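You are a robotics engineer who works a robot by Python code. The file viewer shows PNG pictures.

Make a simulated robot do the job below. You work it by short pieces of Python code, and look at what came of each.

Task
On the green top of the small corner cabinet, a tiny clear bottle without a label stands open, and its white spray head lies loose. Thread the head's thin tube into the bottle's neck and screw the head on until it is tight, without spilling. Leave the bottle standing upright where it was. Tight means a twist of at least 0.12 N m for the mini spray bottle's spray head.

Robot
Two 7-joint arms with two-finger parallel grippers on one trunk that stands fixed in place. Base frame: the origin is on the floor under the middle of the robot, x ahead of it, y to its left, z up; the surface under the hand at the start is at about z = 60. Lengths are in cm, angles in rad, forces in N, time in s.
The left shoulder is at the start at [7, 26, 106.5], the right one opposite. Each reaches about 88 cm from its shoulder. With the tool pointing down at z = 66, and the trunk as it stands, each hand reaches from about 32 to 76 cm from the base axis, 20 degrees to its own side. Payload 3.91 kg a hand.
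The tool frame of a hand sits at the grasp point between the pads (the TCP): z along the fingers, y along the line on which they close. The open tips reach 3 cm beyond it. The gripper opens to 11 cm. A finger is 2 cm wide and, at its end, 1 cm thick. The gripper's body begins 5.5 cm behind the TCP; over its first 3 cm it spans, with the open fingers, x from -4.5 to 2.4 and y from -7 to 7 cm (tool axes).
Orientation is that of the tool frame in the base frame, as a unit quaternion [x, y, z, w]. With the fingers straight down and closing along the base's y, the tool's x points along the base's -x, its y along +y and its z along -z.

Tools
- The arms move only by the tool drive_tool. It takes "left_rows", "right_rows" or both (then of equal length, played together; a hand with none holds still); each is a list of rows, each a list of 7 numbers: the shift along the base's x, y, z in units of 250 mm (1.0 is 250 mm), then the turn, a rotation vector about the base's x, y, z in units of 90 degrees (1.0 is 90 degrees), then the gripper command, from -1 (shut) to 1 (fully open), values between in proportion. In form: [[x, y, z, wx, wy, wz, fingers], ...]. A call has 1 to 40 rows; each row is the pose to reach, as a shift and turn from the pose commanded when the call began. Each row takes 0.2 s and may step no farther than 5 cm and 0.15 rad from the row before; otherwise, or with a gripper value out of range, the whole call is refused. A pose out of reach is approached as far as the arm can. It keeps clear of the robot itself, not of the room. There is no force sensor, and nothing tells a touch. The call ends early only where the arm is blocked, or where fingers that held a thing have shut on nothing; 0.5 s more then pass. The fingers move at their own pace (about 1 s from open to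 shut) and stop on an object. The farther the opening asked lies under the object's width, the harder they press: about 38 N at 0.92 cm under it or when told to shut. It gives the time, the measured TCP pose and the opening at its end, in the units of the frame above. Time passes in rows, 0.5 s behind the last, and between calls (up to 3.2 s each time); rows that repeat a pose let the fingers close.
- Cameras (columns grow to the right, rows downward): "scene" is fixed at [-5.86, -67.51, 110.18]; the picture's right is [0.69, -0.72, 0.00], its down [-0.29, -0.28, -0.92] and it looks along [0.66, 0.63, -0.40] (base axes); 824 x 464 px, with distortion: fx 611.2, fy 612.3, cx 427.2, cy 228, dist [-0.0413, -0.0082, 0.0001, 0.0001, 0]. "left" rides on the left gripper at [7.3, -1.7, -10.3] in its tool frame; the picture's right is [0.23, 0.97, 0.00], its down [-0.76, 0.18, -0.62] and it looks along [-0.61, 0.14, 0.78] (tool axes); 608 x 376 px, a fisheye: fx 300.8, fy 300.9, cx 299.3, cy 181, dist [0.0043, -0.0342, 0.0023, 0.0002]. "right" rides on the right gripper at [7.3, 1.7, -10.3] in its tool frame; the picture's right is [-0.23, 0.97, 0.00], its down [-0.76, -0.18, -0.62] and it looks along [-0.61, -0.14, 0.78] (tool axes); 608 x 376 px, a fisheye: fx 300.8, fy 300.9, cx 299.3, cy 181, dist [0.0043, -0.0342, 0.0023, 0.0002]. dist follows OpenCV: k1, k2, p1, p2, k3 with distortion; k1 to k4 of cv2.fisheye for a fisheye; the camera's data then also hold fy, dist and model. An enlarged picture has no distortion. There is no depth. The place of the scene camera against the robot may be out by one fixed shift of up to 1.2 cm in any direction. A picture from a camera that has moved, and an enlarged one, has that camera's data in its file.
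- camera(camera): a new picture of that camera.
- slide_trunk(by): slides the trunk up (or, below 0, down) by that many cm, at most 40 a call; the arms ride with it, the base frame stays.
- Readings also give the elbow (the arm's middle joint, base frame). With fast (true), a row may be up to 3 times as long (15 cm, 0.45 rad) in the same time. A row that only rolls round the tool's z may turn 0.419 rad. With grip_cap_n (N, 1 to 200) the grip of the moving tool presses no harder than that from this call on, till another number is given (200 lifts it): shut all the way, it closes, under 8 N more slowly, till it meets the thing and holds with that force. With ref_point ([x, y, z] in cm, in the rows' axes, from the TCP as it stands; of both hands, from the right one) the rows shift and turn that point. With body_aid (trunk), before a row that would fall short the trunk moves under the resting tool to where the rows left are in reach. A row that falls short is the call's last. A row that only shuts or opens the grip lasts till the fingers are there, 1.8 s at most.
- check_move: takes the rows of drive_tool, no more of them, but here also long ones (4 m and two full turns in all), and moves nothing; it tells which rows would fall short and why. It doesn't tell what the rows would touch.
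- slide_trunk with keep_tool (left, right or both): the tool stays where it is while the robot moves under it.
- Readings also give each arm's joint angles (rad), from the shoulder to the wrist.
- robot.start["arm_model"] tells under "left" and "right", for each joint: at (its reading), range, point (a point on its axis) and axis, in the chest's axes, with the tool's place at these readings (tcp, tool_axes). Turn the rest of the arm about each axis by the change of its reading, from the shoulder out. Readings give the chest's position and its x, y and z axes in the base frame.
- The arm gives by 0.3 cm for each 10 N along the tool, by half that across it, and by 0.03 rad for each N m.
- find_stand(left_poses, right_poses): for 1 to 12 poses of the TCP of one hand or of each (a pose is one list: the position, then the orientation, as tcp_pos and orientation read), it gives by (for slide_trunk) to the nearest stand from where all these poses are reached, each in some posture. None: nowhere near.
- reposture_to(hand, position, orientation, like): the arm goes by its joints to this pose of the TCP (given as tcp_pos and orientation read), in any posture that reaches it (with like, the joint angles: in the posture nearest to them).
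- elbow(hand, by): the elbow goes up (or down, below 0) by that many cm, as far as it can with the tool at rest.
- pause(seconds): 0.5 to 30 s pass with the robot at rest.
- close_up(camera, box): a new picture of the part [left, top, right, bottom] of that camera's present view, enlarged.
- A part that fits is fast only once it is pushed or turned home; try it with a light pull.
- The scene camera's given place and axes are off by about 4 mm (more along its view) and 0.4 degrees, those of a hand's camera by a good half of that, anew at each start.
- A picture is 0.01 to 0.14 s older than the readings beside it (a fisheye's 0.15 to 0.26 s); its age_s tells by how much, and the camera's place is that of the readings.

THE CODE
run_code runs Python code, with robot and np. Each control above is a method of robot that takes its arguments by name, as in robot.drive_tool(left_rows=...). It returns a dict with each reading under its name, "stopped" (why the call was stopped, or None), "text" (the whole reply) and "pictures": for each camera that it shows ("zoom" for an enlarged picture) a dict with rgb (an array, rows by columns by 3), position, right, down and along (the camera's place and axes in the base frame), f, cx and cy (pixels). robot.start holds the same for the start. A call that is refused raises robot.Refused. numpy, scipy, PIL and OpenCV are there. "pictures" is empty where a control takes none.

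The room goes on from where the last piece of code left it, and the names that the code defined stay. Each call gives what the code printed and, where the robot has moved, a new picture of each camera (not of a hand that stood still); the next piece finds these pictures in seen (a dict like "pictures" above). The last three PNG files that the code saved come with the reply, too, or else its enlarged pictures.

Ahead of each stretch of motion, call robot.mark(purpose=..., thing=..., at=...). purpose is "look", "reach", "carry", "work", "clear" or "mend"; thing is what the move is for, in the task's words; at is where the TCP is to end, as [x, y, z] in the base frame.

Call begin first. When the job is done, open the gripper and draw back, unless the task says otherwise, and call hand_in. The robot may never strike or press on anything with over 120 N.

Request:
begin()

```text
The code runs in /workdir/runs/start0.
time: 0.0
left_tcp_pos: [31.63, 2.06, 82.41]
left_orientation: [0.0, 1.0, -0.001, 0.0]
left_width: 11.02
left_joint angles: [2.227, -0.201, -2.164, 2.29, -0.634, 0.091, -2.382]
left_elbow: [36.79, 15.82, 127.42]
right_tcp_pos: [45.62, -42.42, 88.15]
right_orientation: [0.0, 1.0, -0.001, 0.0]
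right_width: 10.99
right_joint angles: [-0.682, 2.344, 0.422, 2.005, -0.953, 0.353, 2.543]
right_elbow: [26.15, -52.08, 125.68]
trunk travel left (down, up): [-57.5, 36.5]
chest position: [0.14, -0.12, 106.49]
chest axes: [[1.0, 0.0, -0.0002], [0.0, 1.0, 0.0002], [0.0002, -0.0002, 1.0]]
at 0 s; pictures: scene, right, left
```

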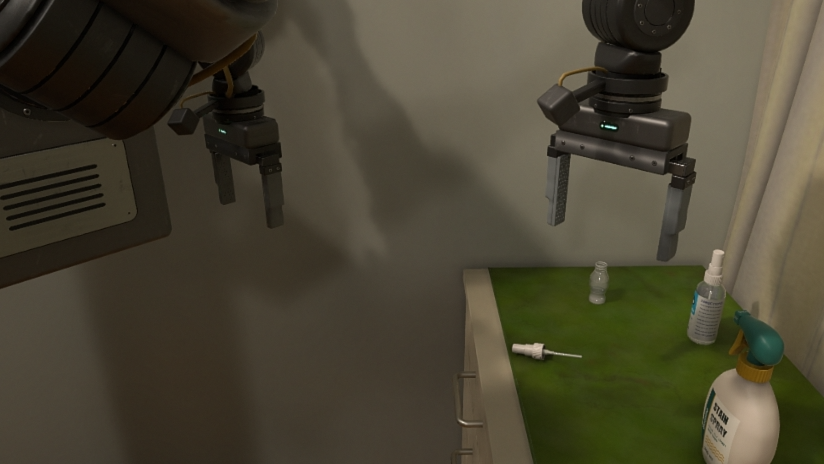

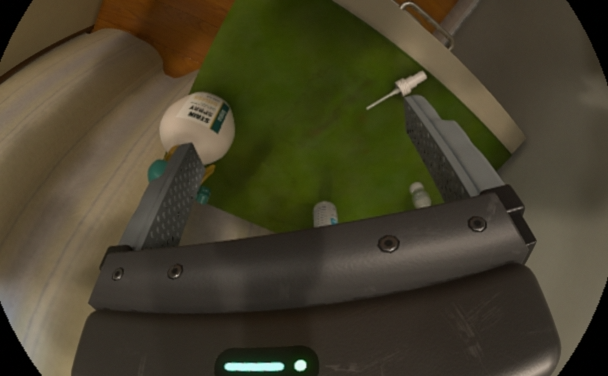

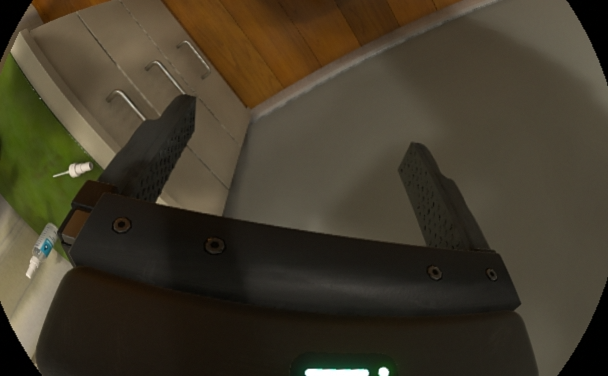

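```python
import json
print(robot.start.keys())
for k,v in robot.start.items():
    if k not in('pictures','text'): print(k, v)
for k,p in robot.start['pictures'].items():
    print(k,{a:(b if a!='rgb' else b.shape) for a,b in p.items()})
from PIL import Image
z1=robot.close_up(camera='scene',box=[490,315,610,385])
z2=robot.close_up(camera='scene',box=[548,250,648,315])
z3=robot.close_up(camera='right',box=[350,55,450,125])
for i,z in enumerate([z1,z2,z3]):
    p=z['pictures']['zoom']; print({a:(b if a!='rgb' else b.shape) for a,b in p.items()})
    Image.fromarray(p['rgb']).save(f'z{i}.png')
```

```text
dict_keys(['stopped', 'text', 'time', 'left_tcp_pos', 'left_orientation', 'left_width', 'left_joint angles', 'left_elbow', 'right_tcp_pos', 'right_orientation', 'right_width', 'right_joint angles', 'right_elbow', 'trunk travel left (down, up)', 'chest position', 'chest axes', 'pictures', 'arm_model'])
stopped None
time 0.0
left_tcp_pos [31.63, 2.06, 82.41]
left_orientation [0.0, 1.0, -0.001, 0.0]
left_width 11.02
left_joint angles [2.227, -0.201, -2.164, 2.29, -0.634, 0.091, -2.382]
left_elbow [36.79, 15.82, 127.42]
right_tcp_pos [45.62, -42.42, 88.15]
right_orientation [0.0, 1.0, -0.001, 0.0]
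right_width 10.99
right_joint angles [-0.682, 2.344, 0.422, 2.005, -0.953, 0.353, 2.543]
right_elbow [26.15, -52.08, 125.68]
trunk travel left (down, up) [-57.5, 36.5]
chest position [0.14, -0.12, 106.49]
chest axes [[1.0, 0.0, -0.0002], [0.0, 1.0, 0.0002], [0.0002, -0.0002, 1.0]]
arm_model {'left': {'at': [2.22669, -0.20106, -2.16421, 2.28987, -0.63268, 0.09093, -2.38185], 'range': [[-1.15192, 2.96706], [-0.40143, 2.56563], [-2.56563, 2.56563], [0.03491, 2.51327], [-1.46608, 1.46608], [-2.00713, 2.00713], [-3.00197, 3.00197]], 'point': [[6.98, 18.8, 0.0], [6.98, 26.04, 0.0], [15.8, 23.77, 6.79], [37.01, 15.97, 20.94], [31.05, 2.7, 2.59], [31.57, 2.22, -5.13], [31.57, 2.21, -10.63]], 'axis': [[0.0, -1.0, 0.0002], [-0.61, 0.0002, 0.7924], [-0.7764, 0.1996, -0.5978], [0.5942, 0.5478, -0.5889], [-0.7225, 0.6853, -0.0916], [0.6882, 0.7255, -0.0001], [-0.0005, 0.0007, 1.0]], 'slides': [False, False, False, False, False, False, False], 'tcp': [31.58, 2.2, -24.13], 'tool_axes': [[-1.0, -0.0007, -0.0005], [-0.0007, 1.0, -0.0007], [0.0005, -0.0007, -1.0]]}, 'right': {'at': [-0.6826, 2.3438, 0.42202, 2.00469, -0.95278, 0.35273, 2.54277], 'range': [[-1.15192, 2.96706], [-0.40143, 2.56563], [-2.56563, 2.56563], [0.03491, 2.51327], [-1.46608, 1.46608], [-2.00713, 2.00713], [-3.00197, 3.00197]], 'point': [[6.98, -18.76, 0.01], [6.98, -25.99, 0.01], [11.98, -34.12, 6.17], [26.42, -52.19, 19.45], [43.32, -40.83, 7.9], [45.54, -42.34, 0.63], [45.54, -42.34, -4.87]], 'axis': [[0.0, -1.0, 0.0002], [-0.776, 0.0001, 0.6307], [0.4404, -0.7157, 0.542], [0.094, 0.6372, 0.765], [0.7749, -0.5292, 0.3456], [0.5639, 0.8258, 0.0002], [0.0002, 0.0001, -1.0]], 'slides': [False, False, False, False, False, False, False], 'tcp': [45.54, -42.33, -18.37], 'tool_axes': [[-1.0, 0.0003, -0.0002], [0.0003, 1.0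, 0.0001], [0.0002, 0.0001, -1.0]]}}
scene {'position': array([ -5.86, -67.51, 110.18]), 'right': array([ 0.6911, -0.7228,  0.    ]), 'down': array([-0.2897, -0.2769, -0.9162]), 'along': array([ 0.6622,  0.6331, -0.4007]), 'f': 611.2, 'cx': 427.2, 'cy': 228.0, 'fy': 612.3, 'dist': array([-0.0413, -0.0082,  0.0001,  0.0001,  0.    ]), 'model': 'radial', 'age_s': 0.11, 'rgb': (464, 824, 3)}
right {'position': array([ 38.17, -40.72,  98.23]), 'right': array([2.271e-01, 9.739e-01, 2.000e-04]), 'down': array([ 0.7608, -0.1776,  0.6242]), 'along': array([ 0.6079, -0.1417, -0.7813]), 'f': 300.8, 'cx': 299.3, 'cy': 181.0, 'fy': 300.9, 'dist': array([ 0.0043, -0.0342,  0.0023,  0.0002]), 'model': 'fisheye', 'age_s': 0.22, 'rgb': (376, 608, 3)}
left {'position': array([24.33,  0.41, 92.58]), 'right': array([-2.277e-01,  9.737e-01, -8.000e-04]), 'down': array([0.7612, 0.1786, 0.6233]), 'along': array([ 0.6072,  0.1414, -0.782 ]), 'f': 300.8, 'cx': 299.3, 'cy': 181.0, 'fy': 300.9, 'dist': array([ 0.0043, -0.0342,  0.0023,  0.0002]), 'model': 'fisheye', 'age_s': 0.177, 'rgb': (376, 608, 3)}
{'position': array([ -5.86, -67.51, 110.18]), 'right': array([ 0.6911, -0.7228,  0.    ]), 'down': array([-0.2897, -0.2769, -0.9162]), 'along': array([ 0.6622,  0.6331, -0.4007]), 'f': 3969.1, 'cx': -389.6, 'cy': -564.7, 'age_s': 0.11, 'rgb': (460, 824, 3)}
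{'position': array([ -5.86, -67.51, 110.18]), 'right': array([ 0.6911, -0.7228,  0.    ]), 'down': array([-0.2897, -0.2769, -0.9162]), 'along': array([ 0.6622,  0.6331, -0.4007]), 'f': 4302.4, 'cx': -796.1, 'cy': -155.2, 'age_s': 0.11, 'rgb': (460, 824, 3)}
{'position': array([ 38.17, -40.72,  98.23]), 'right': array([2.271e-01, 9.739e-01, 2.000e-04]), 'down': array([ 0.7608, -0.1776,  0.6242]), 'along': array([ 0.6079, -0.1417, -0.7813]), 'f': 1453.9, 'cx': -250.3, 'cy': 800.4, 'age_s': 0.22, 'rgb': (608, 608, 3)}
at 0 s; pictures: z0.png, z1.png, z2.png
```

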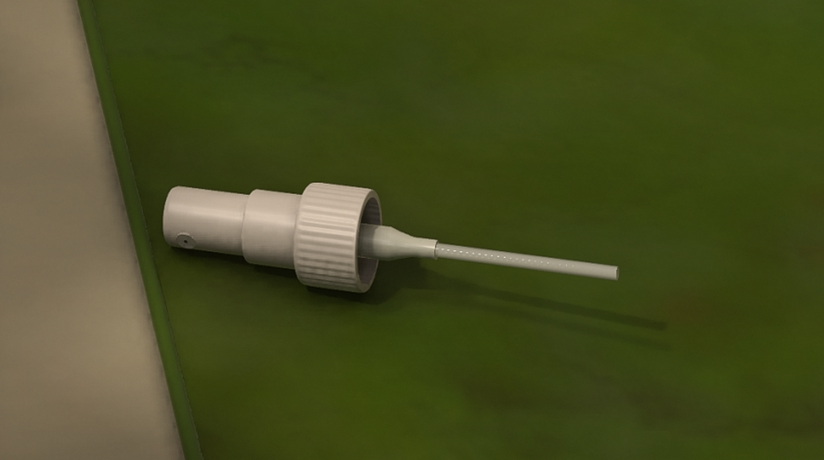

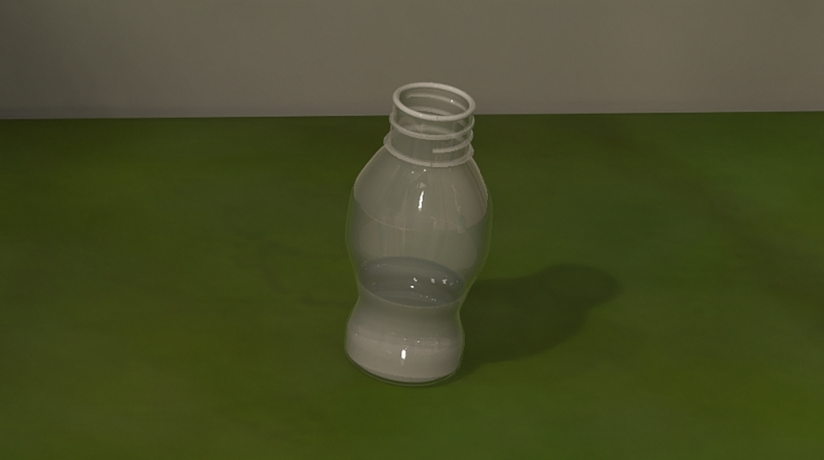

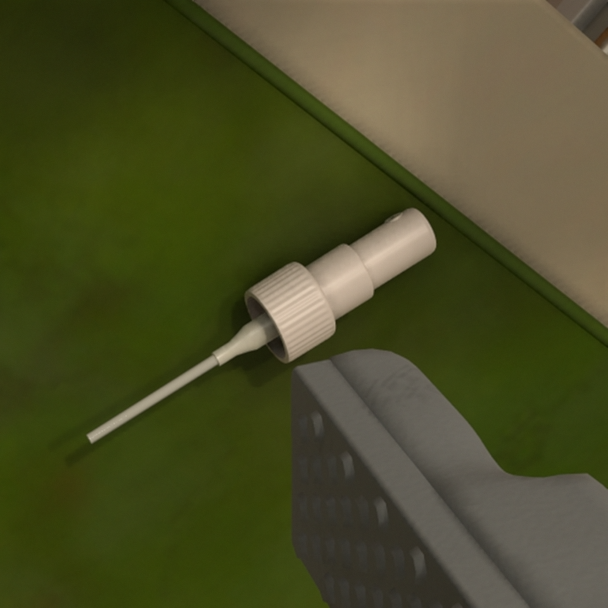

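```python
import cv2
from scipy.spatial.transform import Rotation as Rot
def ray(p,u,v):
    fy=p.get('fy',p['f'])
    if p.get('model')=='fisheye':
        K=np.array([[p['f'],0,p['cx']],[0,fy,p['cy']],[0,0,1.]])
        x,y=cv2.fisheye.undistortPoints(np.array([[[u,v]]],float),K,np.array(p['dist'],float))[0,0]
    elif p.get('model')=='radial':
        K=np.array([[p['f'],0,p['cx']],[0,fy,p['cy']],[0,0,1.]])
        x,y=cv2.undistortPoints(np.array([[[u,v]]],float),K,np.array(p['dist'],float))[0,0]
    else:
        x=(u-p['cx'])/p['f'];y=(v-p['cy'])/fy
    d=x*np.array(p['right'])+y*np.array(p['down'])+np.array(p['along'])
    return np.array(p['position'],float),d/np.linalg.norm(d)
def proj(p,X):
    X=np.atleast_2d(np.array(X,float))-np.array(p['position'])
    c=np.stack([X@p['right'],X@p['down'],X@p['along']],1)
    fy=p.get('fy',p['f'])
    K=np.array([[p['f'],0,p['cx']],[0,fy,p['cy']],[0,0,1.]])
    if p.get('model')=='fisheye':
        return cv2.fisheye.projectPoints(c[:,None,:].copy(),np.zeros(3),np.zeros(3),K,np.array(p['dist'],float))[0][:,0]
    if p.get('model')=='radial':
        return cv2.projectPoints(c,np.zeros(3),np.zeros(3),K,np.array(p['dist'],float))[0][:,0]
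    return np.stack([p['f']*c[:,0]/c[:,2]+p['cx'],fy*c[:,1]/c[:,2]+p['cy']],1)
def tri(*rs):
    A=np.zeros((3,3));b=np.zeros(3)
    for o,d in rs:
        M=np.eye(3)-np.outer(d,d);A+=M;b+=M@o
    X=np.linalg.solve(A,b)
    return X,[float(np.linalg.norm(np.cross(X-o,d))) for o,d in rs]
def onz(r,z):
    o,d=r;return o+d*(z-o[2])/d[2]
def zoom(cam,box,name=None):
    p=robot.close_up(camera=cam,box=[int(round(b)) for b in box])['pictures']['zoom']
    if name: Image.fromarray(p['rgb']).save(name+'.png')
    return p
np.set_printoptions(precision=3,suppress=True)
Z1,Z2,Z3=[z['pictures']['zoom'] for z in (z1,z2,z3)]
print('tip',tri(ray(Z1,618,273),ray(Z3,89,438)))
print('tube start',tri(ray(Z1,437,249),ray(Z3,217,359)))
print('top',tri(ray(Z1,172,216),ray(Z3,424,229)))
Z4=zoom('right',[385,165,455,225],'z4')
Z5=zoom('left',[35,135,115,205],'z5')
Z6=zoom('scene',[440,230,824,464],'z6')
```

```text
tip (array([ 56.279, -35.955,  62.51 ]), [0.22946883350714628, 0.22946883350715108])
tube start (array([ 55.049, -32.52 ,  62.073]), [0.22476994020678465, 0.22476994020677318])
top (array([ 53.135, -27.279,  61.372]), [0.21372019164771444, 0.21372019164771378])
at 0 s; pictures: z4.png, z5.png, z6.png
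```

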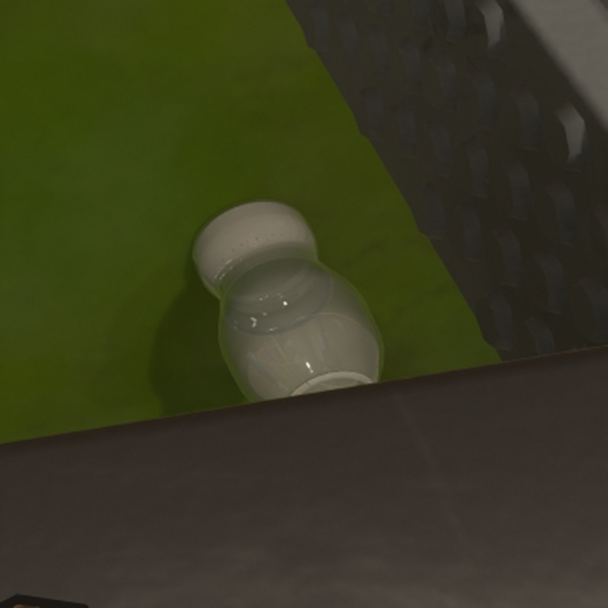

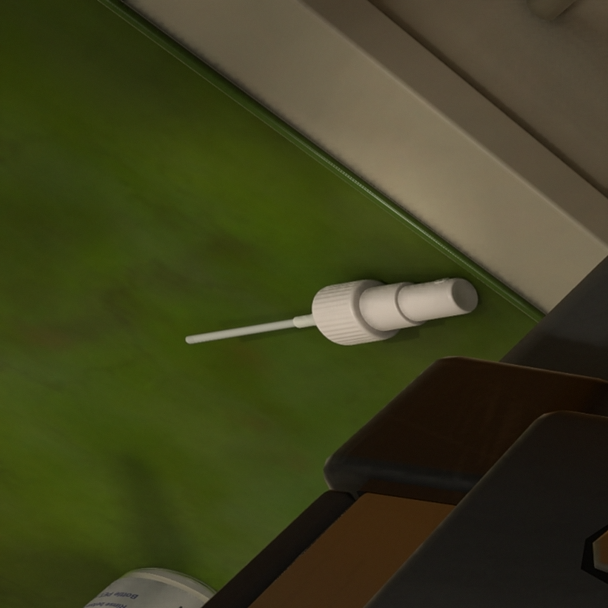

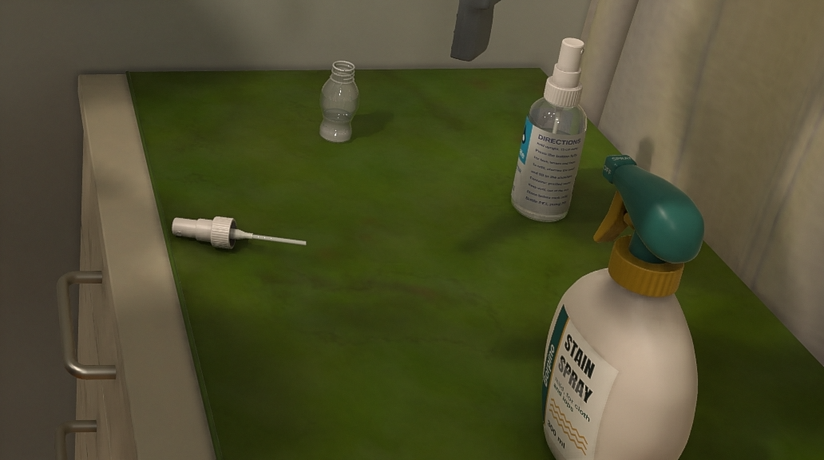

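```python
S0,R0,L0=[robot.start['pictures'][k] for k in('scene','right','left')]
for n,a,b,c in [('tip',(618,273),(89,438),(188,340)),('top',(172,216),(424,229),(464,296))]:
    print(n,'RL',tri(ray(Z3,*b),ray(Z5,*c)),'SL',tri(ray(Z1,*a),ray(Z5,*c)),'all',tri(ray(Z1,*a),ray(Z3,*b),ray(Z5,*c)))
print('bottle base',tri(ray(Z2,405,352),ray(Z4,254,253)))
print('liquid',tri(ray(Z2,411,281),ray(Z4,280,294)))
for z in (60,60.5,61):
    print(z,'base S',onz(ray(Z2,405,354),z),'base R',onz(ray(Z4,254,253),z))
    print(' corners',[onz(ray(Z6,*q),z) for q in [(82,75),(127,72),(543,68),(824,367),(217,458),(140,458)]])
    print(' other bottle',onz(ray(Z6,540,200),z))
    print(' R corner',[onz(ray(R0,*q),z) for q in [(523,137),(512,153),(337,0)]])
Z7=zoom('scene',[520,60,724,270],'z7')
Z8=zoom('scene',[150,60,330,240],'z8')
Image.fromarray(S0['rgb']).resize((1648,928),Image.LANCZOS).save('s0.png')
```

```text
tip RL (array([ 56.789, -35.563,  61.665]), [0.2151397860382324, 0.21513978603823308]) SL (array([ 57.217, -35.673,  61.733]), [0.1513155869707669, 0.15131558697076586]) all (array([ 56.902, -35.65 ,  61.783]), [0.3327469243050671, 0.35598238452007863, 0.16467619080937612])
top RL (array([ 53.686, -26.582,  60.322]), [0.21912299221467973, 0.21912299221465908]) SL (array([ 54.193, -26.714,  60.327]), [0.17850236603840747, 0.17850236603840275]) all (array([ 53.833, -26.702,  60.43 ]), [0.3796534497864507, 0.38099406746408976, 0.1824335172055023])
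bottle base (array([ 74.157, -28.369,  60.442]), [0.2669975708459596, 0.2669975708459586])
liquid (array([ 73.512, -28.544,  62.603]), [0.32762586120851467, 0.32762586120852566])
60 base S [ 75.042 -28.23   60.   ] base R [ 74.368 -28.03   60.   ]
 corners [array([68.542, -5.731, 60.   ]), array([71.901, -8.369, 60.   ]), array([ 99.524, -36.079,  60.   ]), array([ 70.499, -64.468,  60.   ]), array([ 38.28 , -41.489,  60.   ]), array([ 35.286, -38.358,  60.   ])]
 other bottle [ 76.999 -44.508  60.   ]
 R corner [array([67.2  , -6.279, 60.   ]), array([70.371, -8.34 , 60.   ]), array([ 41.729, -36.872,  60.   ])]
60.5 base S [ 74.236 -28.621  60.5  ] base R [ 73.895 -28.196  60.5  ]
 corners [array([67.8  , -6.346, 60.5  ]), array([71.127, -8.959, 60.5  ]), array([ 98.474, -36.392,  60.5  ]), array([ 69.738, -64.499,  60.5  ]), array([ 37.84 , -41.748,  60.5  ]), array([ 34.876, -38.649,  60.5  ])]
 other bottle [ 76.174 -44.737  60.5  ]
 R corner [array([66.82 , -6.729, 60.5  ]), array([69.95 , -8.764, 60.5  ]), array([ 41.682, -36.922,  60.5  ])]
61 base S [ 73.43  -29.013  61.   ] base R [ 73.422 -28.362  61.   ]
 corners [array([67.059, -6.962, 61.   ]), array([70.352, -9.548, 61.   ]), array([ 97.424, -36.705,  61.   ]), array([ 68.977, -64.529,  61.   ]), array([ 37.4  , -42.007,  61.   ]), array([ 34.466, -38.939,  61.   ])]
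 other bottle [ 75.348 -44.967  61.   ]
 R corner [array([66.44, -7.18, 61.  ]), array([69.529, -9.187, 61.   ]), array([ 41.636, -36.972,  61.   ])]
at 0 s; pictures: z7.png, z8.png, s0.png
```

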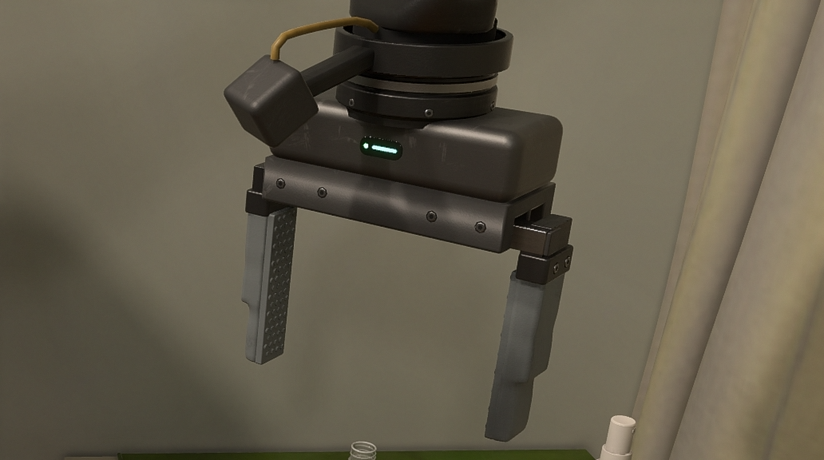

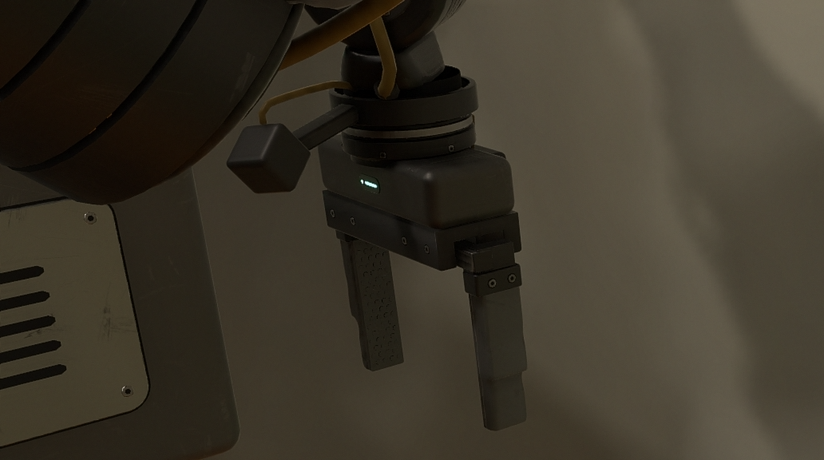

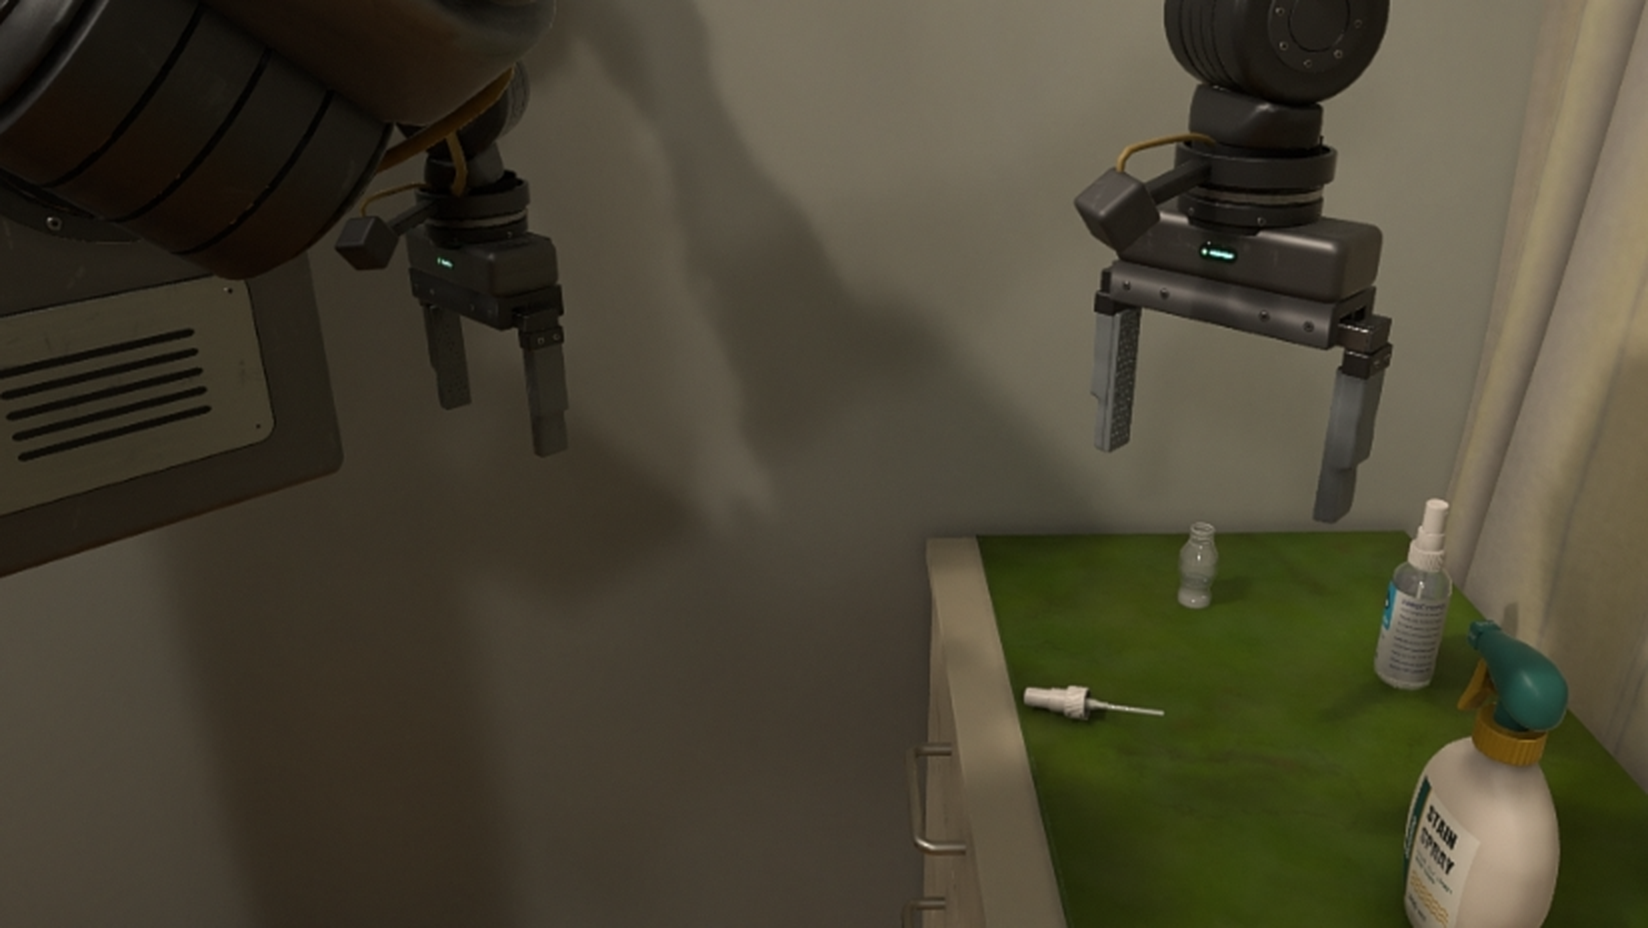

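```python
print('wall/floor',[onz(ray(L0,*q),0) for q in [(250,108),(350,52),(470,0)]])
print('skirt top z8',[onz(ray(L0,*q),7) for q in [(254,119),(354,61),(490,3)]])
def onvert(r,xy):
    o,d=r; t=((np.array(xy)-o[:2])@d[:2])/(d[:2]@d[:2]); return o+d*t
B=np.array([74.7,-28.2])
def dia(p,a,b,X):
    r1=ray(p,*a);r2=ray(p,*b);return np.linalg.norm(r1[1]-r2[1])*np.linalg.norm(X-r1[0])
for n,a,b in [('rim',(392,97),(476,105)),('rim in',(399,98),(469,104)),('bead',(384,143),(473,152)),('belly',(347,222),(491,236)),('waist',(357,297),(461,306)),('foot',(345,343),(464,353))]:
    c=(np.array(a)+b)/2;X=onvert(ray(Z2,*c),B);print(n,X,dia(Z2,a,b,X))
print('other top',onvert(ray(Z6,573,42),[77,-44.5]))
print('stain',tri(ray(S0,745,420),ray(R0,196,128)),tri(ray(S0,740,317),ray(R0,203,197)))
X=np.array([54.8,-30,61])
print('collar',dia(Z3,(296,262),(335,331),X),'mid',dia(Z3,(344,244),(374,292),X),'btn',dia(Z3,(411,208),(436,248),X))
top=np.array([53.75,-26.65,60.5]);tip=np.array([56.85,-35.6,61.75]);u=(tip-top)/np.linalg.norm(tip-top);print(u,np.linalg.norm(tip-top))
for n,q in [('top',(172,216)),('mid',(251,226)),('collar top',(306,234)),('collar bot',(369,241)),('tube',(437,249)),('tip',(618,273))]:
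    P,_=tri(ray(Z1,*q),(top,u));print(n,(P-top)@u)

AM=robot.start['arm_model']
def fk(h,q,cz=106.49,full=False):
    m=AM[h];R=np.eye(3);t=np.zeros(3);pts=[]
    for a,p,ax,qq in zip(m['at'],m['point'],m['axis'],q):
        p=np.array(p);ax=np.array(ax)/np.linalg.norm(ax)
        pts.append(R@p+t)
        Rj=Rot.from_rotvec(ax*(qq-a)).as_matrix()
        t=R@(p-Rj@p)+t;R=R@Rj
    off=np.array([0.14,-0.12,cz])
    P=R@np.array(m['tcp'])+t+off;T=R@np.array(m['tool_axes']).T
    return (P,T,np.array(pts)+off) if full else (P,T)
def frame(z,x):
    z=np.array(z,float);z/=np.linalg.norm(z);x=np.array(x,float);x=x-z*(x@z);x/=np.linalg.norm(x)
    return np.stack([x,np.cross(z,x),z],1)
def pose(P,T): return [float(a) for a in P]+[float(a) for a in Rot.from_matrix(T).as_quat()]
def dirv(yaw,pitch):
    y,p=np.radians([yaw,pitch]);return np.array([np.cos(y)*np.cos(p),np.sin(y)*np.cos(p),-np.sin(p)])
for b in ([74.7,-28.2],[71,-26],[66,-23]):
    TL=frame(dirv(-39,10),[0,0,1]);PL=np.array([*b,64])-2*TL[:,2]
    TR=frame([0,0,-1],[-1,0,0]);PR=np.array([*b,69.5])
    print(b,robot.find_stand(left_poses=[pose(PL,TL)])['text'])
    print(robot.find_stand(right_poses=[pose(PR,TR)])['text'])
    print(robot.find_stand(left_poses=[pose(PL,TL)],right_poses=[pose(PR,TR)])['text'])
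```

```text
wall/floor [array([69.311, -6.255,  0.   ]), array([42.843, 20.807,  0.   ]), array([11.272, 53.624,  0.   ])]
skirt top z8 [array([69.496, -3.911,  7.   ]), array([43.773, 21.202,  7.   ]), array([ 9.525, 56.901,  7.   ])]
rim [ 74.744 -28.291  66.626] 1.8019159149716582
rim in [ 74.744 -28.291  66.626] 1.50046809915507
bead [ 74.748 -28.299  65.464] 1.9195578539395606
belly [ 74.757 -28.318  63.399] 3.1316497122502813
waist [ 74.751 -28.305  61.526] 2.2784203734553117
foot [ 74.765 -28.334  60.317] 2.6195665188362236
other top [ 76.986 -44.45   73.415]
stain (array([ 51.884, -57.159,  67.002]), [0.4243851745661055, 0.4243851745661288]) (array([ 54.356, -54.095,  77.192]), [0.005922266280872832, 0.005922266280888851])
collar 2.0278250063095427 mid 1.4297353738992622 btn 1.1652579789193254
[ 0.324 -0.937  0.131] 9.55379505746277
top 0.3954745511688827
mid 2.1391230136673727
collar top 3.3372718422611007
collar bot 4.687319969495605
tube 6.124722392465965
tip 9.853952816775767
[74.7, -28.2] by: None
by: None
by: None
[71, -26] by: -40.0
by: -10.0
by: -30.0
[66, -23] by: -40.0
by: -10.0
by: -30.0
at 0 s; pictures: scene
```

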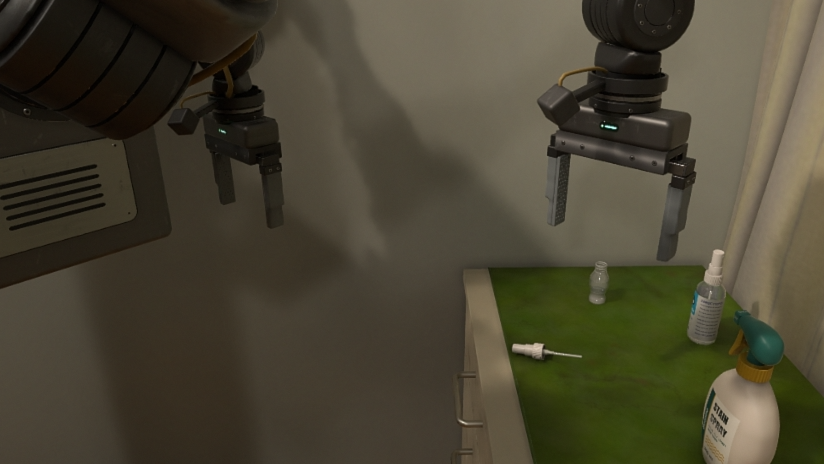

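```python
import time
from scipy.optimize import least_squares
def ik(h,P,T,cz,q0,w=0.01):
    lo,hi=np.array(AM[h]['range']).T
    q0=np.clip(q0,lo+1e-3,hi-1e-3)
    def f(q):
        p,t=fk(h,q,cz)
        return np.r_[p-P,20*Rot.from_matrix(t@T.T).as_rotvec(),w*(q-q0)]
    r=least_squares(f,q0,bounds=(lo,hi));return r.x,np.linalg.norm(r.fun[:6])
q=np.array(AM['right']['at'])
for e in (0.035,0.2,0.3,0.4,0.5,0.6,0.8):
    q[3]=e;q[4]=0;q[5]=0
    P,T,pts=fk('right',q,full=True);print(e,np.linalg.norm(pts[4]-pts[1]),np.linalg.norm(pts[5]-pts[1]),np.linalg.norm(P-pts[1]))
t0=time.time()
for pitch in (0,10,20):
  for back in (2,2.5,3,3.5,4,5):
    TL=frame(dirv(-38.7,pitch),[0,0,1]);PL=np.array([74.7,-28.2,63.5])-back*TL[:,2]
    print(pitch,back,robot.find_stand(left_poses=[pose(PL,TL)])['text'],end=' | ')
  print()
for x in (74,73,72):
    print(x,robot.find_stand(right_poses=[pose([x,-28.2,69],TR)])['text'])
print(time.time()-t0)
```

```text
0.035 61.15517412151287 68.90364416244971 87.90078200714117
0.2 61.38642690971576 69.08458270240065 87.9939394479592
0.3 61.334802077785135 68.96773846692767 87.76444883514549
0.4 61.13853902861982 68.68022676375838 87.31977207478218
0.5 60.79821218023621 68.222787899097 86.66108490778826
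0.6 60.31482017710088 67.59660047924842 85.79013137214979
0.8 58.92496550342614 65.84487355758125 83.42123288249316
0 2 by: None | 0 2.5 by: -40.0 | 0 3 by: -40.0 | 0 3.5 by: -40.0 | 0 4 by: -40.0 | 0 5 by: -40.0 | 
10 2 by: None | 10 2.5 by: -40.0 | 10 3 by: -40.0 | 10 3.5 by: -40.0 | 10 4 by: -40.0 | 10 5 by: -40.0 | 
20 2 by: None | 20 2.5 by: None | 20 3 by: None | 20 3.5 by: None | 20 4 by: -30.0 | 20 5 by: -30.0 | 
74 by: None
73 by: None
72 by: -10.0
5.135357856750488
at 0 s; pictures: scene
```

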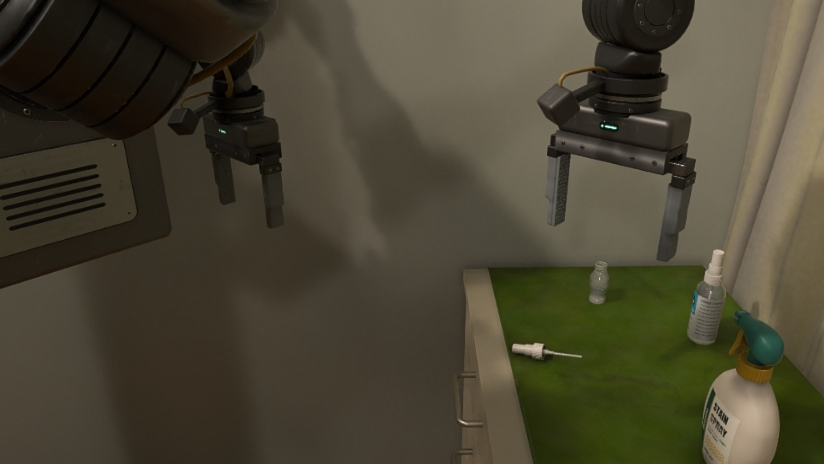

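```python
CMD={h:[np.array(robot.start[h+'_tcp_pos'],float),Rot.from_quat(robot.start[h+'_orientation']).as_matrix(),1.0] for h in('left','right')}
def row(h,P,T,g):
    P0,T0,_=CMD[h]
    return [float(a) for a in np.r_[(np.array(P)-P0)/25,Rot.from_matrix(T@T0.T).as_rotvec()/(np.pi/2),g]]
for drop in (25,30,35,40):
  for back in (2,1,0):
    TL=frame(dirv(-38.7,10),[0,0,1]);PL=np.array([74.7,-28.2,63.5+drop])-back*TL[:,2]
    r=robot.check_move(left_rows=[row('left',PL-20*TL[:,2],TL,1),row('left',PL,TL,1)])
    print(drop,back,r['text'])
print({k:v for k,v in r.items() if k!='pictures'})
for x in (72,74,75,76):
    print(x,robot.check_move(right_rows=[row('right',[x,-28.2,69+25],TR,1)])['text'])
```

```text
25 2 every row is in reach
25 1 left hand would fall short: row 2 (row 2: joint 2 at its end (1 is at the shoulder); short by 0.4 cm and 0.0 rad; the last pose is in reach with the trunk moved by -5.0 cm; with body_aid the robot looks for a place from which the rows are in reach)
25 0 left hand would fall short: row 2 (row 2: joint 2 at its end (1 is at the shoulder); short by 1.4 cm and 0.0 rad; no clear posture reaches the last pose from here; with body_aid the robot looks for a place from which the rows are in reach)
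30 2 every row is in reach
30 1 every row is in reach
30 0 left hand would fall short: row 2 (row 2: joint 2 at its end (1 is at the shoulder); short by 0.7 cm and 0.0 rad; no clear posture reaches the last pose from here; with body_aid the robot looks for a place from which the rows are in reach)
35 2 every row is in reach
35 1 every row is in reach
35 0 left hand would fall short: row 2 (row 2: joint 2 at its end (1 is at the shoulder); short by 0.3 cm and 0.0 rad; no clear posture reaches the last pose from here; with body_aid the robot looks for a place from which the rows are in reach)
40 2 every row is in reach
40 1 every row is in reach
40 0 left hand would fall short: row 2 (row 2: joint 2 at its end (1 is at the shoulder); short by 0.3 cm and 0.0 rad; no clear posture reaches the last pose from here; with body_aid the robot looks for a place from which the rows are in reach)
{'stopped': None, 'text': 'left hand would fall short: row 2 (row 2: joint 2 at its end (1 is at the shoulder); short by 0.3 cm and 0.0 rad; no clear posture reaches the last pose from here; with body_aid the robot looks for a place from which the rows are in reach)', 'left hand would fall short': 'row 2 (row 2: joint 2 at its end (1 is at the shoulder); short by 0.3 cm and 0.0 rad; no clear posture reaches the last pose from here; with body_aid the robot looks for a place from which the rows are in reach)'}
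72 right hand would fall short: row 1 (row 1: joint 1, 2, 5 at its end (1 is at the shoulder); short by 13.9 cm and 0.0 rad; another posture of the arm reaches the last pose; with body_aid the robot looks for a place from which the rows are in reach)
74 right hand would fall short: row 1 (row 1: joint 1, 2, 5 at its end (1 is at the shoulder); short by 15.7 cm and 0.0 rad; the last pose is in reach with the trunk moved by 5.0 cm; with body_aid the robot looks for a place from which the rows are in reach)
75 right hand would fall short: row 1 (row 1: joint 1, 2, 5 at its end (1 is at the shoulder); short by 16.6 cm and 0.0 rad; another posture of the arm reaches the last pose; with body_aid the robot looks for a place from which the rows are in reach)
76 right hand would fall short: row 1 (row 1: joint 1, 2, 5 at its end (1 is at the shoulder); short by 17.5 cm and 0.0 rad; the last pose is in reach with the trunk moved by 5.0 cm; with body_aid the robot looks for a place from which the rows are in reach)
at 0 s; pictures: scene
```

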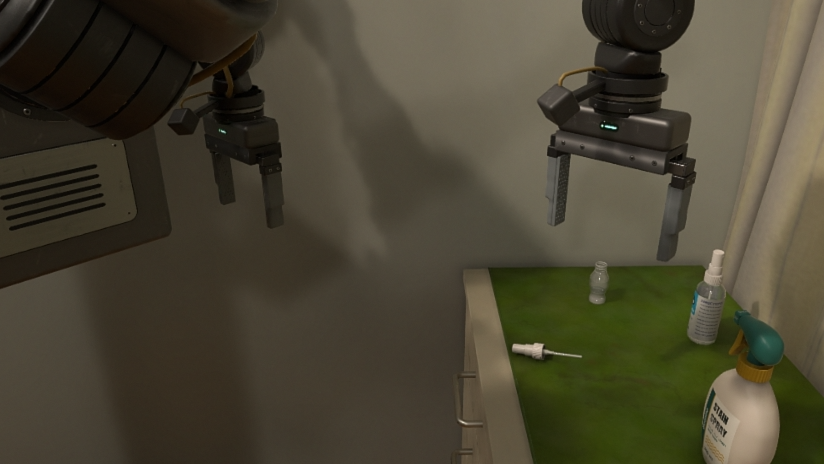

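```python
rng=np.random.default_rng(0)
def family(h,P,T,cz,n=60):
    lo,hi=np.array(AM[h]['range']).T;out=[]
    for i in range(n):
        q,e=ik(h,np.array(P,float),T,cz,rng.uniform(lo,hi),w=0.003)
        if e<0.05: out.append((np.minimum(q-lo,hi-q)[:6].min(),q,fk(h,q,cz,True)[2][3]))
    out.sort(key=lambda a:-a[0]);return out
def show(n,f,k=5):
    print(n,len(f))
    for m,q,e in f[:k]: print('  %.2f'%m,q,e.round(0))
al=np.radians(55)
C=top+3.62*u
dn=np.array([0,0,-1.]);dp=dn-u*(dn@u);dp/=np.linalg.norm(dp)
Tp=frame(np.cos(al)*u+np.sin(al)*dp,u);Pp=C-2.3*Tp[:,2]
print(C,Tp)
show('pick106',family('right',Pp,Tp,106.5,30))
W=np.array([63,-25.])
Ti=frame(dirv(50,35),dn)
show('ins106',family('right',np.r_[W,75]-2.3*Ti[:,2],Ti,106.5,30))
show('ins75',family('right',np.r_[W,72]-2.3*Ti[:,2],Ti,75,30))
show('screw75',family('right',np.r_[W,69.5],TR,75,30))
for yaw in(-45,-55):
    TL=frame(dirv(yaw,14),[0,0,1])
    show('leftW',family('left',np.r_[W,63.6]-2*TL[:,2],TL,75,15),3)
    show('leftB',family('left',np.r_[B,63.6]-2*TL[:,2],TL,75,15),3)
```

```text
[ 54.925 -30.041  60.974] [[ 0.241 -0.945  0.221]
 [-0.696 -0.327 -0.639]
 [ 0.676  0.    -0.737]]
pick106 8
  0.06 [ 0.563  0.386 -0.903  1.568 -0.084 -1.952 -1.164] [ 28. -38.  77.]
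  0.04 [ 0.51   0.323 -0.705  1.55  -0.46  -1.967 -0.951] [ 27. -36.  76.]
  0.04 [ 0.681  0.433 -1.22   1.549  0.477 -1.968 -1.48 ] [ 30. -39.  80.]
  0.03 [ 0.708  0.434 -1.284  1.538  0.585 -1.978 -1.541] [ 31. -39.  80.]
  0.00 [ 0.481  0.241 -0.518  1.507 -0.825 -2.007 -0.745] [ 27. -34.  75.]
ins106 16
  0.83 [ 0.944  0.946 -1.111  1.68  -0.616 -0.026  1.152] [ 28. -55.  93.]
  0.83 [ 1.021  0.965 -1.243  1.686 -0.542 -0.009  1.189] [ 28. -56.  95.]
  0.82 [ 1.184  0.984 -1.512  1.696 -0.397  0.018  1.261] [ 29. -56.  98.]
  0.82 [ 1.235  0.985 -1.596  1.698 -0.353  0.025  1.283] [ 29. -56.  99.]
  0.68 [ 1.413  0.968 -1.887  1.704 -0.194  0.041  1.363] [ 31. -56. 102.]
ins75 19
  0.71 [ 1.999  1.001 -1.73   1.799 -0.727  0.243  1.73 ] [ 28. -56.  84.]
  0.67 [ 2.102  0.989 -1.895  1.807 -0.628  0.262  1.764] [ 28. -56.  86.]
  0.67 [ 1.92   1.004 -1.606  1.793 -0.799  0.227  1.705] [ 29. -56.  83.]
  0.51 [ 1.747  0.991 -1.328  1.777 -0.958  0.186  1.652] [ 30. -56.  80.]
  0.34 [-0.808  2.227  0.843  1.821 -0.358  0.299  1.859] [ 27. -55.  91.]
screw75 6
  0.00 [ 2.155  0.233 -2.206  1.058 -1.466  0.721  2.248] [ 39. -32.  94.]
  0.00 [ 2.16  -0.265  2.229  1.057  1.466  0.721 -2.208] [ 39. -19.  94.]
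  0.00 [ 2.16  -0.265  2.229  1.057  1.466  0.721 -2.208] [ 39. -19.  94.]
  0.00 [ 2.16  -0.265  2.229  1.057  1.466  0.721 -2.208] [ 39. -19.  94.]
  0.00 [ 2.16  -0.265  2.229  1.057  1.466  0.721 -2.208] [ 39. -19.  94.]
leftW 4
  0.31 [ 1.28  -0.087 -1.337  1.452 -0.256 -0.786 -1.778] [43. 20. 65.]
  0.21 [ 1.003 -0.19  -0.976  1.452 -0.256 -0.857 -2.267] [39. 16. 57.]
  0.05 [ 0.798 -0.347 -0.703  1.455 -0.203 -0.911 -2.716] [34. 11. 52.]
leftB 9
  0.07 [ 1.389 -0.33  -1.322  0.698 -0.225 -0.296 -1.864] [42. 11. 69.]
  0.07 [ 1.566 -0.335 -1.817  0.709 -0.132 -0.217 -1.322] [42. 11. 74.]
  0.06 [ 1.349 -0.339 -1.208  0.695 -0.238 -0.32  -1.991] [41. 11. 68.]
leftW 7
  0.38 [ 1.428 -0.025 -1.515  1.421 -0.235 -0.505 -1.609] [45. 22. 70.]
  0.37 [ 1.34  -0.033 -1.382  1.418 -0.295 -0.527 -1.73 ] [44. 22. 67.]
  0.34 [ 1.668 -0.06  -1.882  1.427 -0.054 -0.472 -1.277] [45. 21. 78.]
leftB 5
  0.08 [ 1.524 -0.325 -1.725  0.597 -0.126  0.05  -1.491] [42. 11. 73.]
  0.07 [ 1.545 -0.328 -1.807  0.601 -0.088  0.056 -1.406] [42. 11. 73.]
  0.06 [ 1.409 -0.34  -1.263  0.557 -0.315 -0.024 -1.964] [42. 11. 70.]
at 0 s; pictures: none, as the robot has not moved
```

```python
def sweep(h,P,T,cz,q0,js=np.arange(-2.5,-0.3,0.2)):
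    lo,hi=np.array(AM[h]['range']).T;out=[];idx=[0,1,3,4,5,6]
    q0=np.array(q0,float)
    for j3 in js:
        def f(x):
            q=np.insert(x,2,j3);p,t=fk(h,q,cz)
            return np.r_[p-P,20*Rot.from_matrix(t@T.T).as_rotvec()]
        r=least_squares(f,q0[idx],method='lm',max_nfev=300)
        if np.linalg.norm(r.fun)<0.02:
            q=np.insert(r.x,2,j3);out.append((np.minimum(q-lo,hi-q)[:6].min(),q,fk(h,q,cz,True)[2][3]))
    out.sort(key=lambda a:-a[0]);return out
def pickT(a):
    a=np.radians(a);return frame(np.cos(a)*u+np.sin(a)*dp,u)
for cz in(106.5,84):
  for a in(55,65,75,85):
    Tp=pickT(a);show(f'pick {cz} {a}',sweep('right',C-2.3*Tp[:,2],Tp,cz,[.7,.4,-1.2,1.55,0,-1.5,-1]),1)
for cz in(81,84,87,92):
  for W in([63,-25],[58,-28],[68,-25],[71,-26]):
    show(f'screw {cz} {W}',sweep('right',np.r_[W,69.5],TR,cz,[1.9,.4,-2,1.1,-1.2,.7,2.2]),1)
for cz in(78,81,84,87):
  for yaw in (-42,-48):
    TL=frame(dirv(yaw,14),[0,0,1])
    show(f'leftB {cz} {yaw}',sweep('left',np.r_[B,63.6]-2*TL[:,2],TL,cz,[1.389,-0.33,-1.322,0.698,-0.225,-0.296,-1.864]),1)
```

```text
pick 106.5 55 11
  0.06 [ 0.561  0.385 -0.9    1.568 -0.091 -1.952 -1.16 ] [ 28. -38.  77.]
pick 106.5 65 11
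  0.09 [ 0.483  0.351 -0.7    1.608  0.016 -1.918 -1.396] [ 26. -37.  76.]
pick 106.5 75 11
  0.10 [ 0.426  0.284 -0.5    1.619  0.132 -1.907 -1.654] [ 25. -35.  74.]
pick 106.5 85 11
  0.06 [ 0.453  0.269 -0.5    1.573  0.617 -1.948 -2.119] [ 26. -35.  75.]
pick 84 55 11
  -0.46 [ 0.789  0.361 -0.7    1.925 -0.048 -2.463 -1.527] [ 34. -38.  60.]
pick 84 65 11
  -0.46 [ 0.743  0.29  -0.5    1.92  -0.038 -2.466 -1.649] [ 34. -36.  59.]
pick 84 75 11
  -0.48 [ 0.772  0.326 -0.5    1.897  0.224 -2.486 -1.844] [ 34. -37.  60.]
pick 84 85 11
  -0.52 [ 0.803  0.36  -0.5    1.852  0.47  -2.529 -2.033] [ 35. -38.  61.]
screw 81 [63, -25] 11
  0.25 [ 2.127  0.274 -2.3    1.24  -1.217  0.681  2.46 ] [ 40. -34.  99.]
screw 81 [58, -28] 11
  0.27 [ 2.22   0.43  -2.3    1.541 -1.166  0.594  2.586] [ 37. -40. 101.]
screw 81 [68, -25] 1
  0.07 [ 2.041  0.095 -2.5    0.853 -1.198  0.915  2.279] [ 42. -28.  96.]
screw 81 [71, -26] 0
screw 84 [63, -25] 11
  0.27 [ 2.084  0.291 -2.3    1.277 -1.166  0.629  2.504] [ 40. -35. 100.]
screw 84 [58, -28] 11
  0.27 [ 2.169  0.444 -2.3    1.567 -1.128  0.536  2.615] [ 37. -40. 102.]
screw 84 [68, -25] 3
  0.10 [ 1.94   0.127 -2.3    0.772 -1.363  0.735  2.156] [ 43. -29.  96.]
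screw 84 [71, -26] 0
screw 87 [63, -25] 11
  0.27 [ 2.037  0.302 -2.3    1.299 -1.124  0.578  2.534] [ 41. -35. 102.]
screw 87 [58, -28] 11
  0.27 [ 2.115  0.453 -2.3    1.582 -1.095  0.479  2.635] [ 38. -41. 103.]
screw 87 [68, -25] 6
  0.19 [ 1.912  0.157 -2.3    0.85  -1.276  0.691  2.242] [ 43. -30.  98.]
screw 87 [71, -26] 0
screw 92 [63, -25] 11
  0.27 [ 1.95   0.313 -2.3    1.309 -1.066  0.499  2.562] [ 42. -36. 104.]
screw 92 [58, -28] 11
  0.27 [ 2.018  0.462 -2.3    1.585 -1.047  0.39   2.651] [ 40. -41. 105.]
screw 92 [68, -25] 11
  0.27 [ 1.843  0.179 -2.3    0.898 -1.18   0.625  2.316] [ 44. -31. 100.]
screw 92 [71, -26] 0
leftB 78 -42 11
  0.06 [ 1.388 -0.344 -1.5    0.682 -0.14  -0.319 -1.716] [41. 10. 72.]
leftB 78 -48 11
  0.07 [ 1.398 -0.33  -1.5    0.642 -0.162 -0.165 -1.737] [41. 11. 72.]
leftB 81 -42 11
  0.04 [ 1.328 -0.363 -1.5    0.626 -0.089 -0.285 -1.774] [40. 10. 73.]
leftB 81 -48 11
  0.05 [ 1.34  -0.353 -1.5    0.581 -0.12  -0.129 -1.79 ] [41. 10. 73.]
leftB 84 -42 11
  0.01 [ 1.271 -0.396 -1.5    0.539 -0.041 -0.229 -1.828] [39.  8. 74.]
leftB 84 -48 11
  0.01 [ 1.286 -0.39  -1.5    0.483 -0.079 -0.07  -1.841] [40.  9. 75.]
leftB 87 -42 11
  -0.06 [ 1.219 -0.457 -1.5    0.385  0.004 -0.135 -1.873] [38.  6. 76.]
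leftB 87 -48 7
  -0.08 [ 1.26  -0.482 -1.7    0.265  0.009  0.061 -1.677] [38.  6. 77.]
at 0 s; pictures: none, as the robot has not moved
```

```python
for cz in(106.5,95,81):
  for a in(55,65,75,82,90,97):
    Tp=pickT(a);show(f'pick {cz} {a}',sweep('right',C-2.3*Tp[:,2],Tp,cz,[1.9,.4,-2,1.6,-1.2,-.2,1.0],js=np.arange(-2.5,-1.8,0.1)),1)
print('flipped')
for a in(55,65,75,82,90,97):
    Tp=pickT(a);show(f'pick {a}',sweep('right',C-2.3*Tp[:,2],Tp,106.5,[-0.9,2.4,0.4,1.6,-1.0,.2,1.0],js=np.arange(-.6,1.2,0.15)),1)
for a in (55,65,75,90):
    Tp=pickT(a)
    print(a,robot.check_move(right_rows=[row('right',C-2.3*Tp[:,2]+[0,0,8],Tp,0),row('right',C-2.3*Tp[:,2],Tp,0)])['text'])
```

```text
pick 106.5 55 7
  0.07 [ 1.458  0.058 -2.4    1.381 -1.395 -0.319  1.153] [ 45. -26. 100.]
pick 106.5 65 7
  0.17 [ 1.534  0.157 -2.4    1.475 -1.227 -0.256  1.072] [ 45. -30. 103.]
pick 106.5 75 7
  0.27 [ 1.547  0.3   -2.3    1.508 -1.145 -0.225  0.924] [ 44. -35. 104.]
pick 106.5 82 7
  0.35 [ 1.527  0.401 -2.2    1.505 -1.116 -0.191  0.802] [ 43. -39. 103.]
pick 106.5 90 7
  0.38 [ 1.496  0.497 -2.1    1.482 -1.084 -0.121  0.669] [ 41. -42. 102.]
pick 106.5 97 7
  0.46 [ 1.499  0.548 -2.1    1.455 -1.006 -0.006  0.591] [ 41. -44. 103.]
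pick 95 55 7
  0.07 [ 1.787  0.031 -2.5    1.694 -1.345 -0.106  1.277] [ 45. -25. 101.]
pick 95 65 7
  0.17 [ 1.813  0.184 -2.4    1.725 -1.284 -0.106  1.153] [ 44. -31. 102.]
pick 95 75 7
  0.23 [ 1.814  0.334 -2.3    1.728 -1.233 -0.076  1.011] [ 43. -36. 102.]
pick 95 82 7
  0.27 [ 1.835  0.406 -2.3    1.722 -1.142 -0.009  0.927] [ 42. -39. 102.]
pick 95 90 7
  0.33 [ 1.799  0.515 -2.2    1.688 -1.133  0.049  0.804] [ 41. -43. 101.]
pick 95 97 7
  0.37 [ 1.801  0.573 -2.2    1.655 -1.061  0.145  0.726] [ 40. -45. 101.]
pick 81 55 7
  0.07 [ 2.144  0.034 -2.5    1.865 -1.313  0.124  1.213] [ 40. -26.  99.]
pick 81 65 7
  0.17 [ 2.151  0.192 -2.4    1.854 -1.3    0.145  1.098] [ 40. -31. 100.]
pick 81 75 7
  0.17 [ 2.136  0.34  -2.3    1.825 -1.294  0.186  0.977] [ 39. -37.  99.]
pick 81 82 7
  0.24 [ 2.15   0.409 -2.3    1.802 -1.226  0.25   0.908] [ 38. -39.  99.]
pick 81 90 7
  0.27 [ 2.155  0.483 -2.3    1.766 -1.158  0.334  0.832] [ 37. -42.  98.]
pick 81 97 7
  0.27 [ 2.102  0.571 -2.2    1.714 -1.196  0.384  0.741] [ 37. -44.  96.]
flipped
pick 55 12
  -0.53 [-1.687  3.08   0.75   1.379 -1.402 -0.325  1.15 ] [ 45. -26. 100.]
pick 65 12
  -0.46 [-1.611  2.981  0.75   1.474 -1.234 -0.261  1.068] [ 45. -30. 103.]
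pick 75 12
  -0.38 [-1.502  2.945  0.6    1.544 -0.95  -0.116  1.03 ] [ 45. -32. 107.]
pick 82 12
  -0.33 [-1.478  2.873  0.6    1.552 -0.846 -0.052  0.951] [ 44. -34. 107.]
pick 90 12
  -0.30 [-1.417  2.868  0.45   1.556 -0.6    0.084  0.941] [ 44. -35. 109.]
pick 97 12
  -0.26 [-1.417  2.803  0.45   1.528 -0.512  0.177  0.873] [ 43. -37. 109.]
55 right hand would fall short: row 1, 2 (row 1: joint 1, 2 at its end (1 is at the shoulder); short by 14.8 cm and 1.222 rad; another posture of the arm reaches the last pose; with body_aid the robot looks for a place from which the rows are in reach)
65 right hand would fall short: row 1, 2 (row 1: joint 1, 2 at its end (1 is at the shoulder); short by 13.2 cm and 1.082 rad; another posture of the arm reaches the last pose; with body_aid the robot looks for a place from which the rows are in reach)
75 right hand would fall short: row 1, 2 (row 1: joint 1, 2 at its end (1 is at the shoulder); short by 11.4 cm and 0.942 rad; another posture of the arm reaches the last pose; with body_aid the robot looks for a place from which the rows are in reach)
90 right hand would fall short: row 1, 2 (row 1: joint 1, 2 at its end (1 is at the shoulder); short by 7.9 cm and 0.646 rad; another posture of the arm reaches the last pose; with body_aid the robot looks for a place from which the rows are in reach)
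at 0 s; pictures: scene
```

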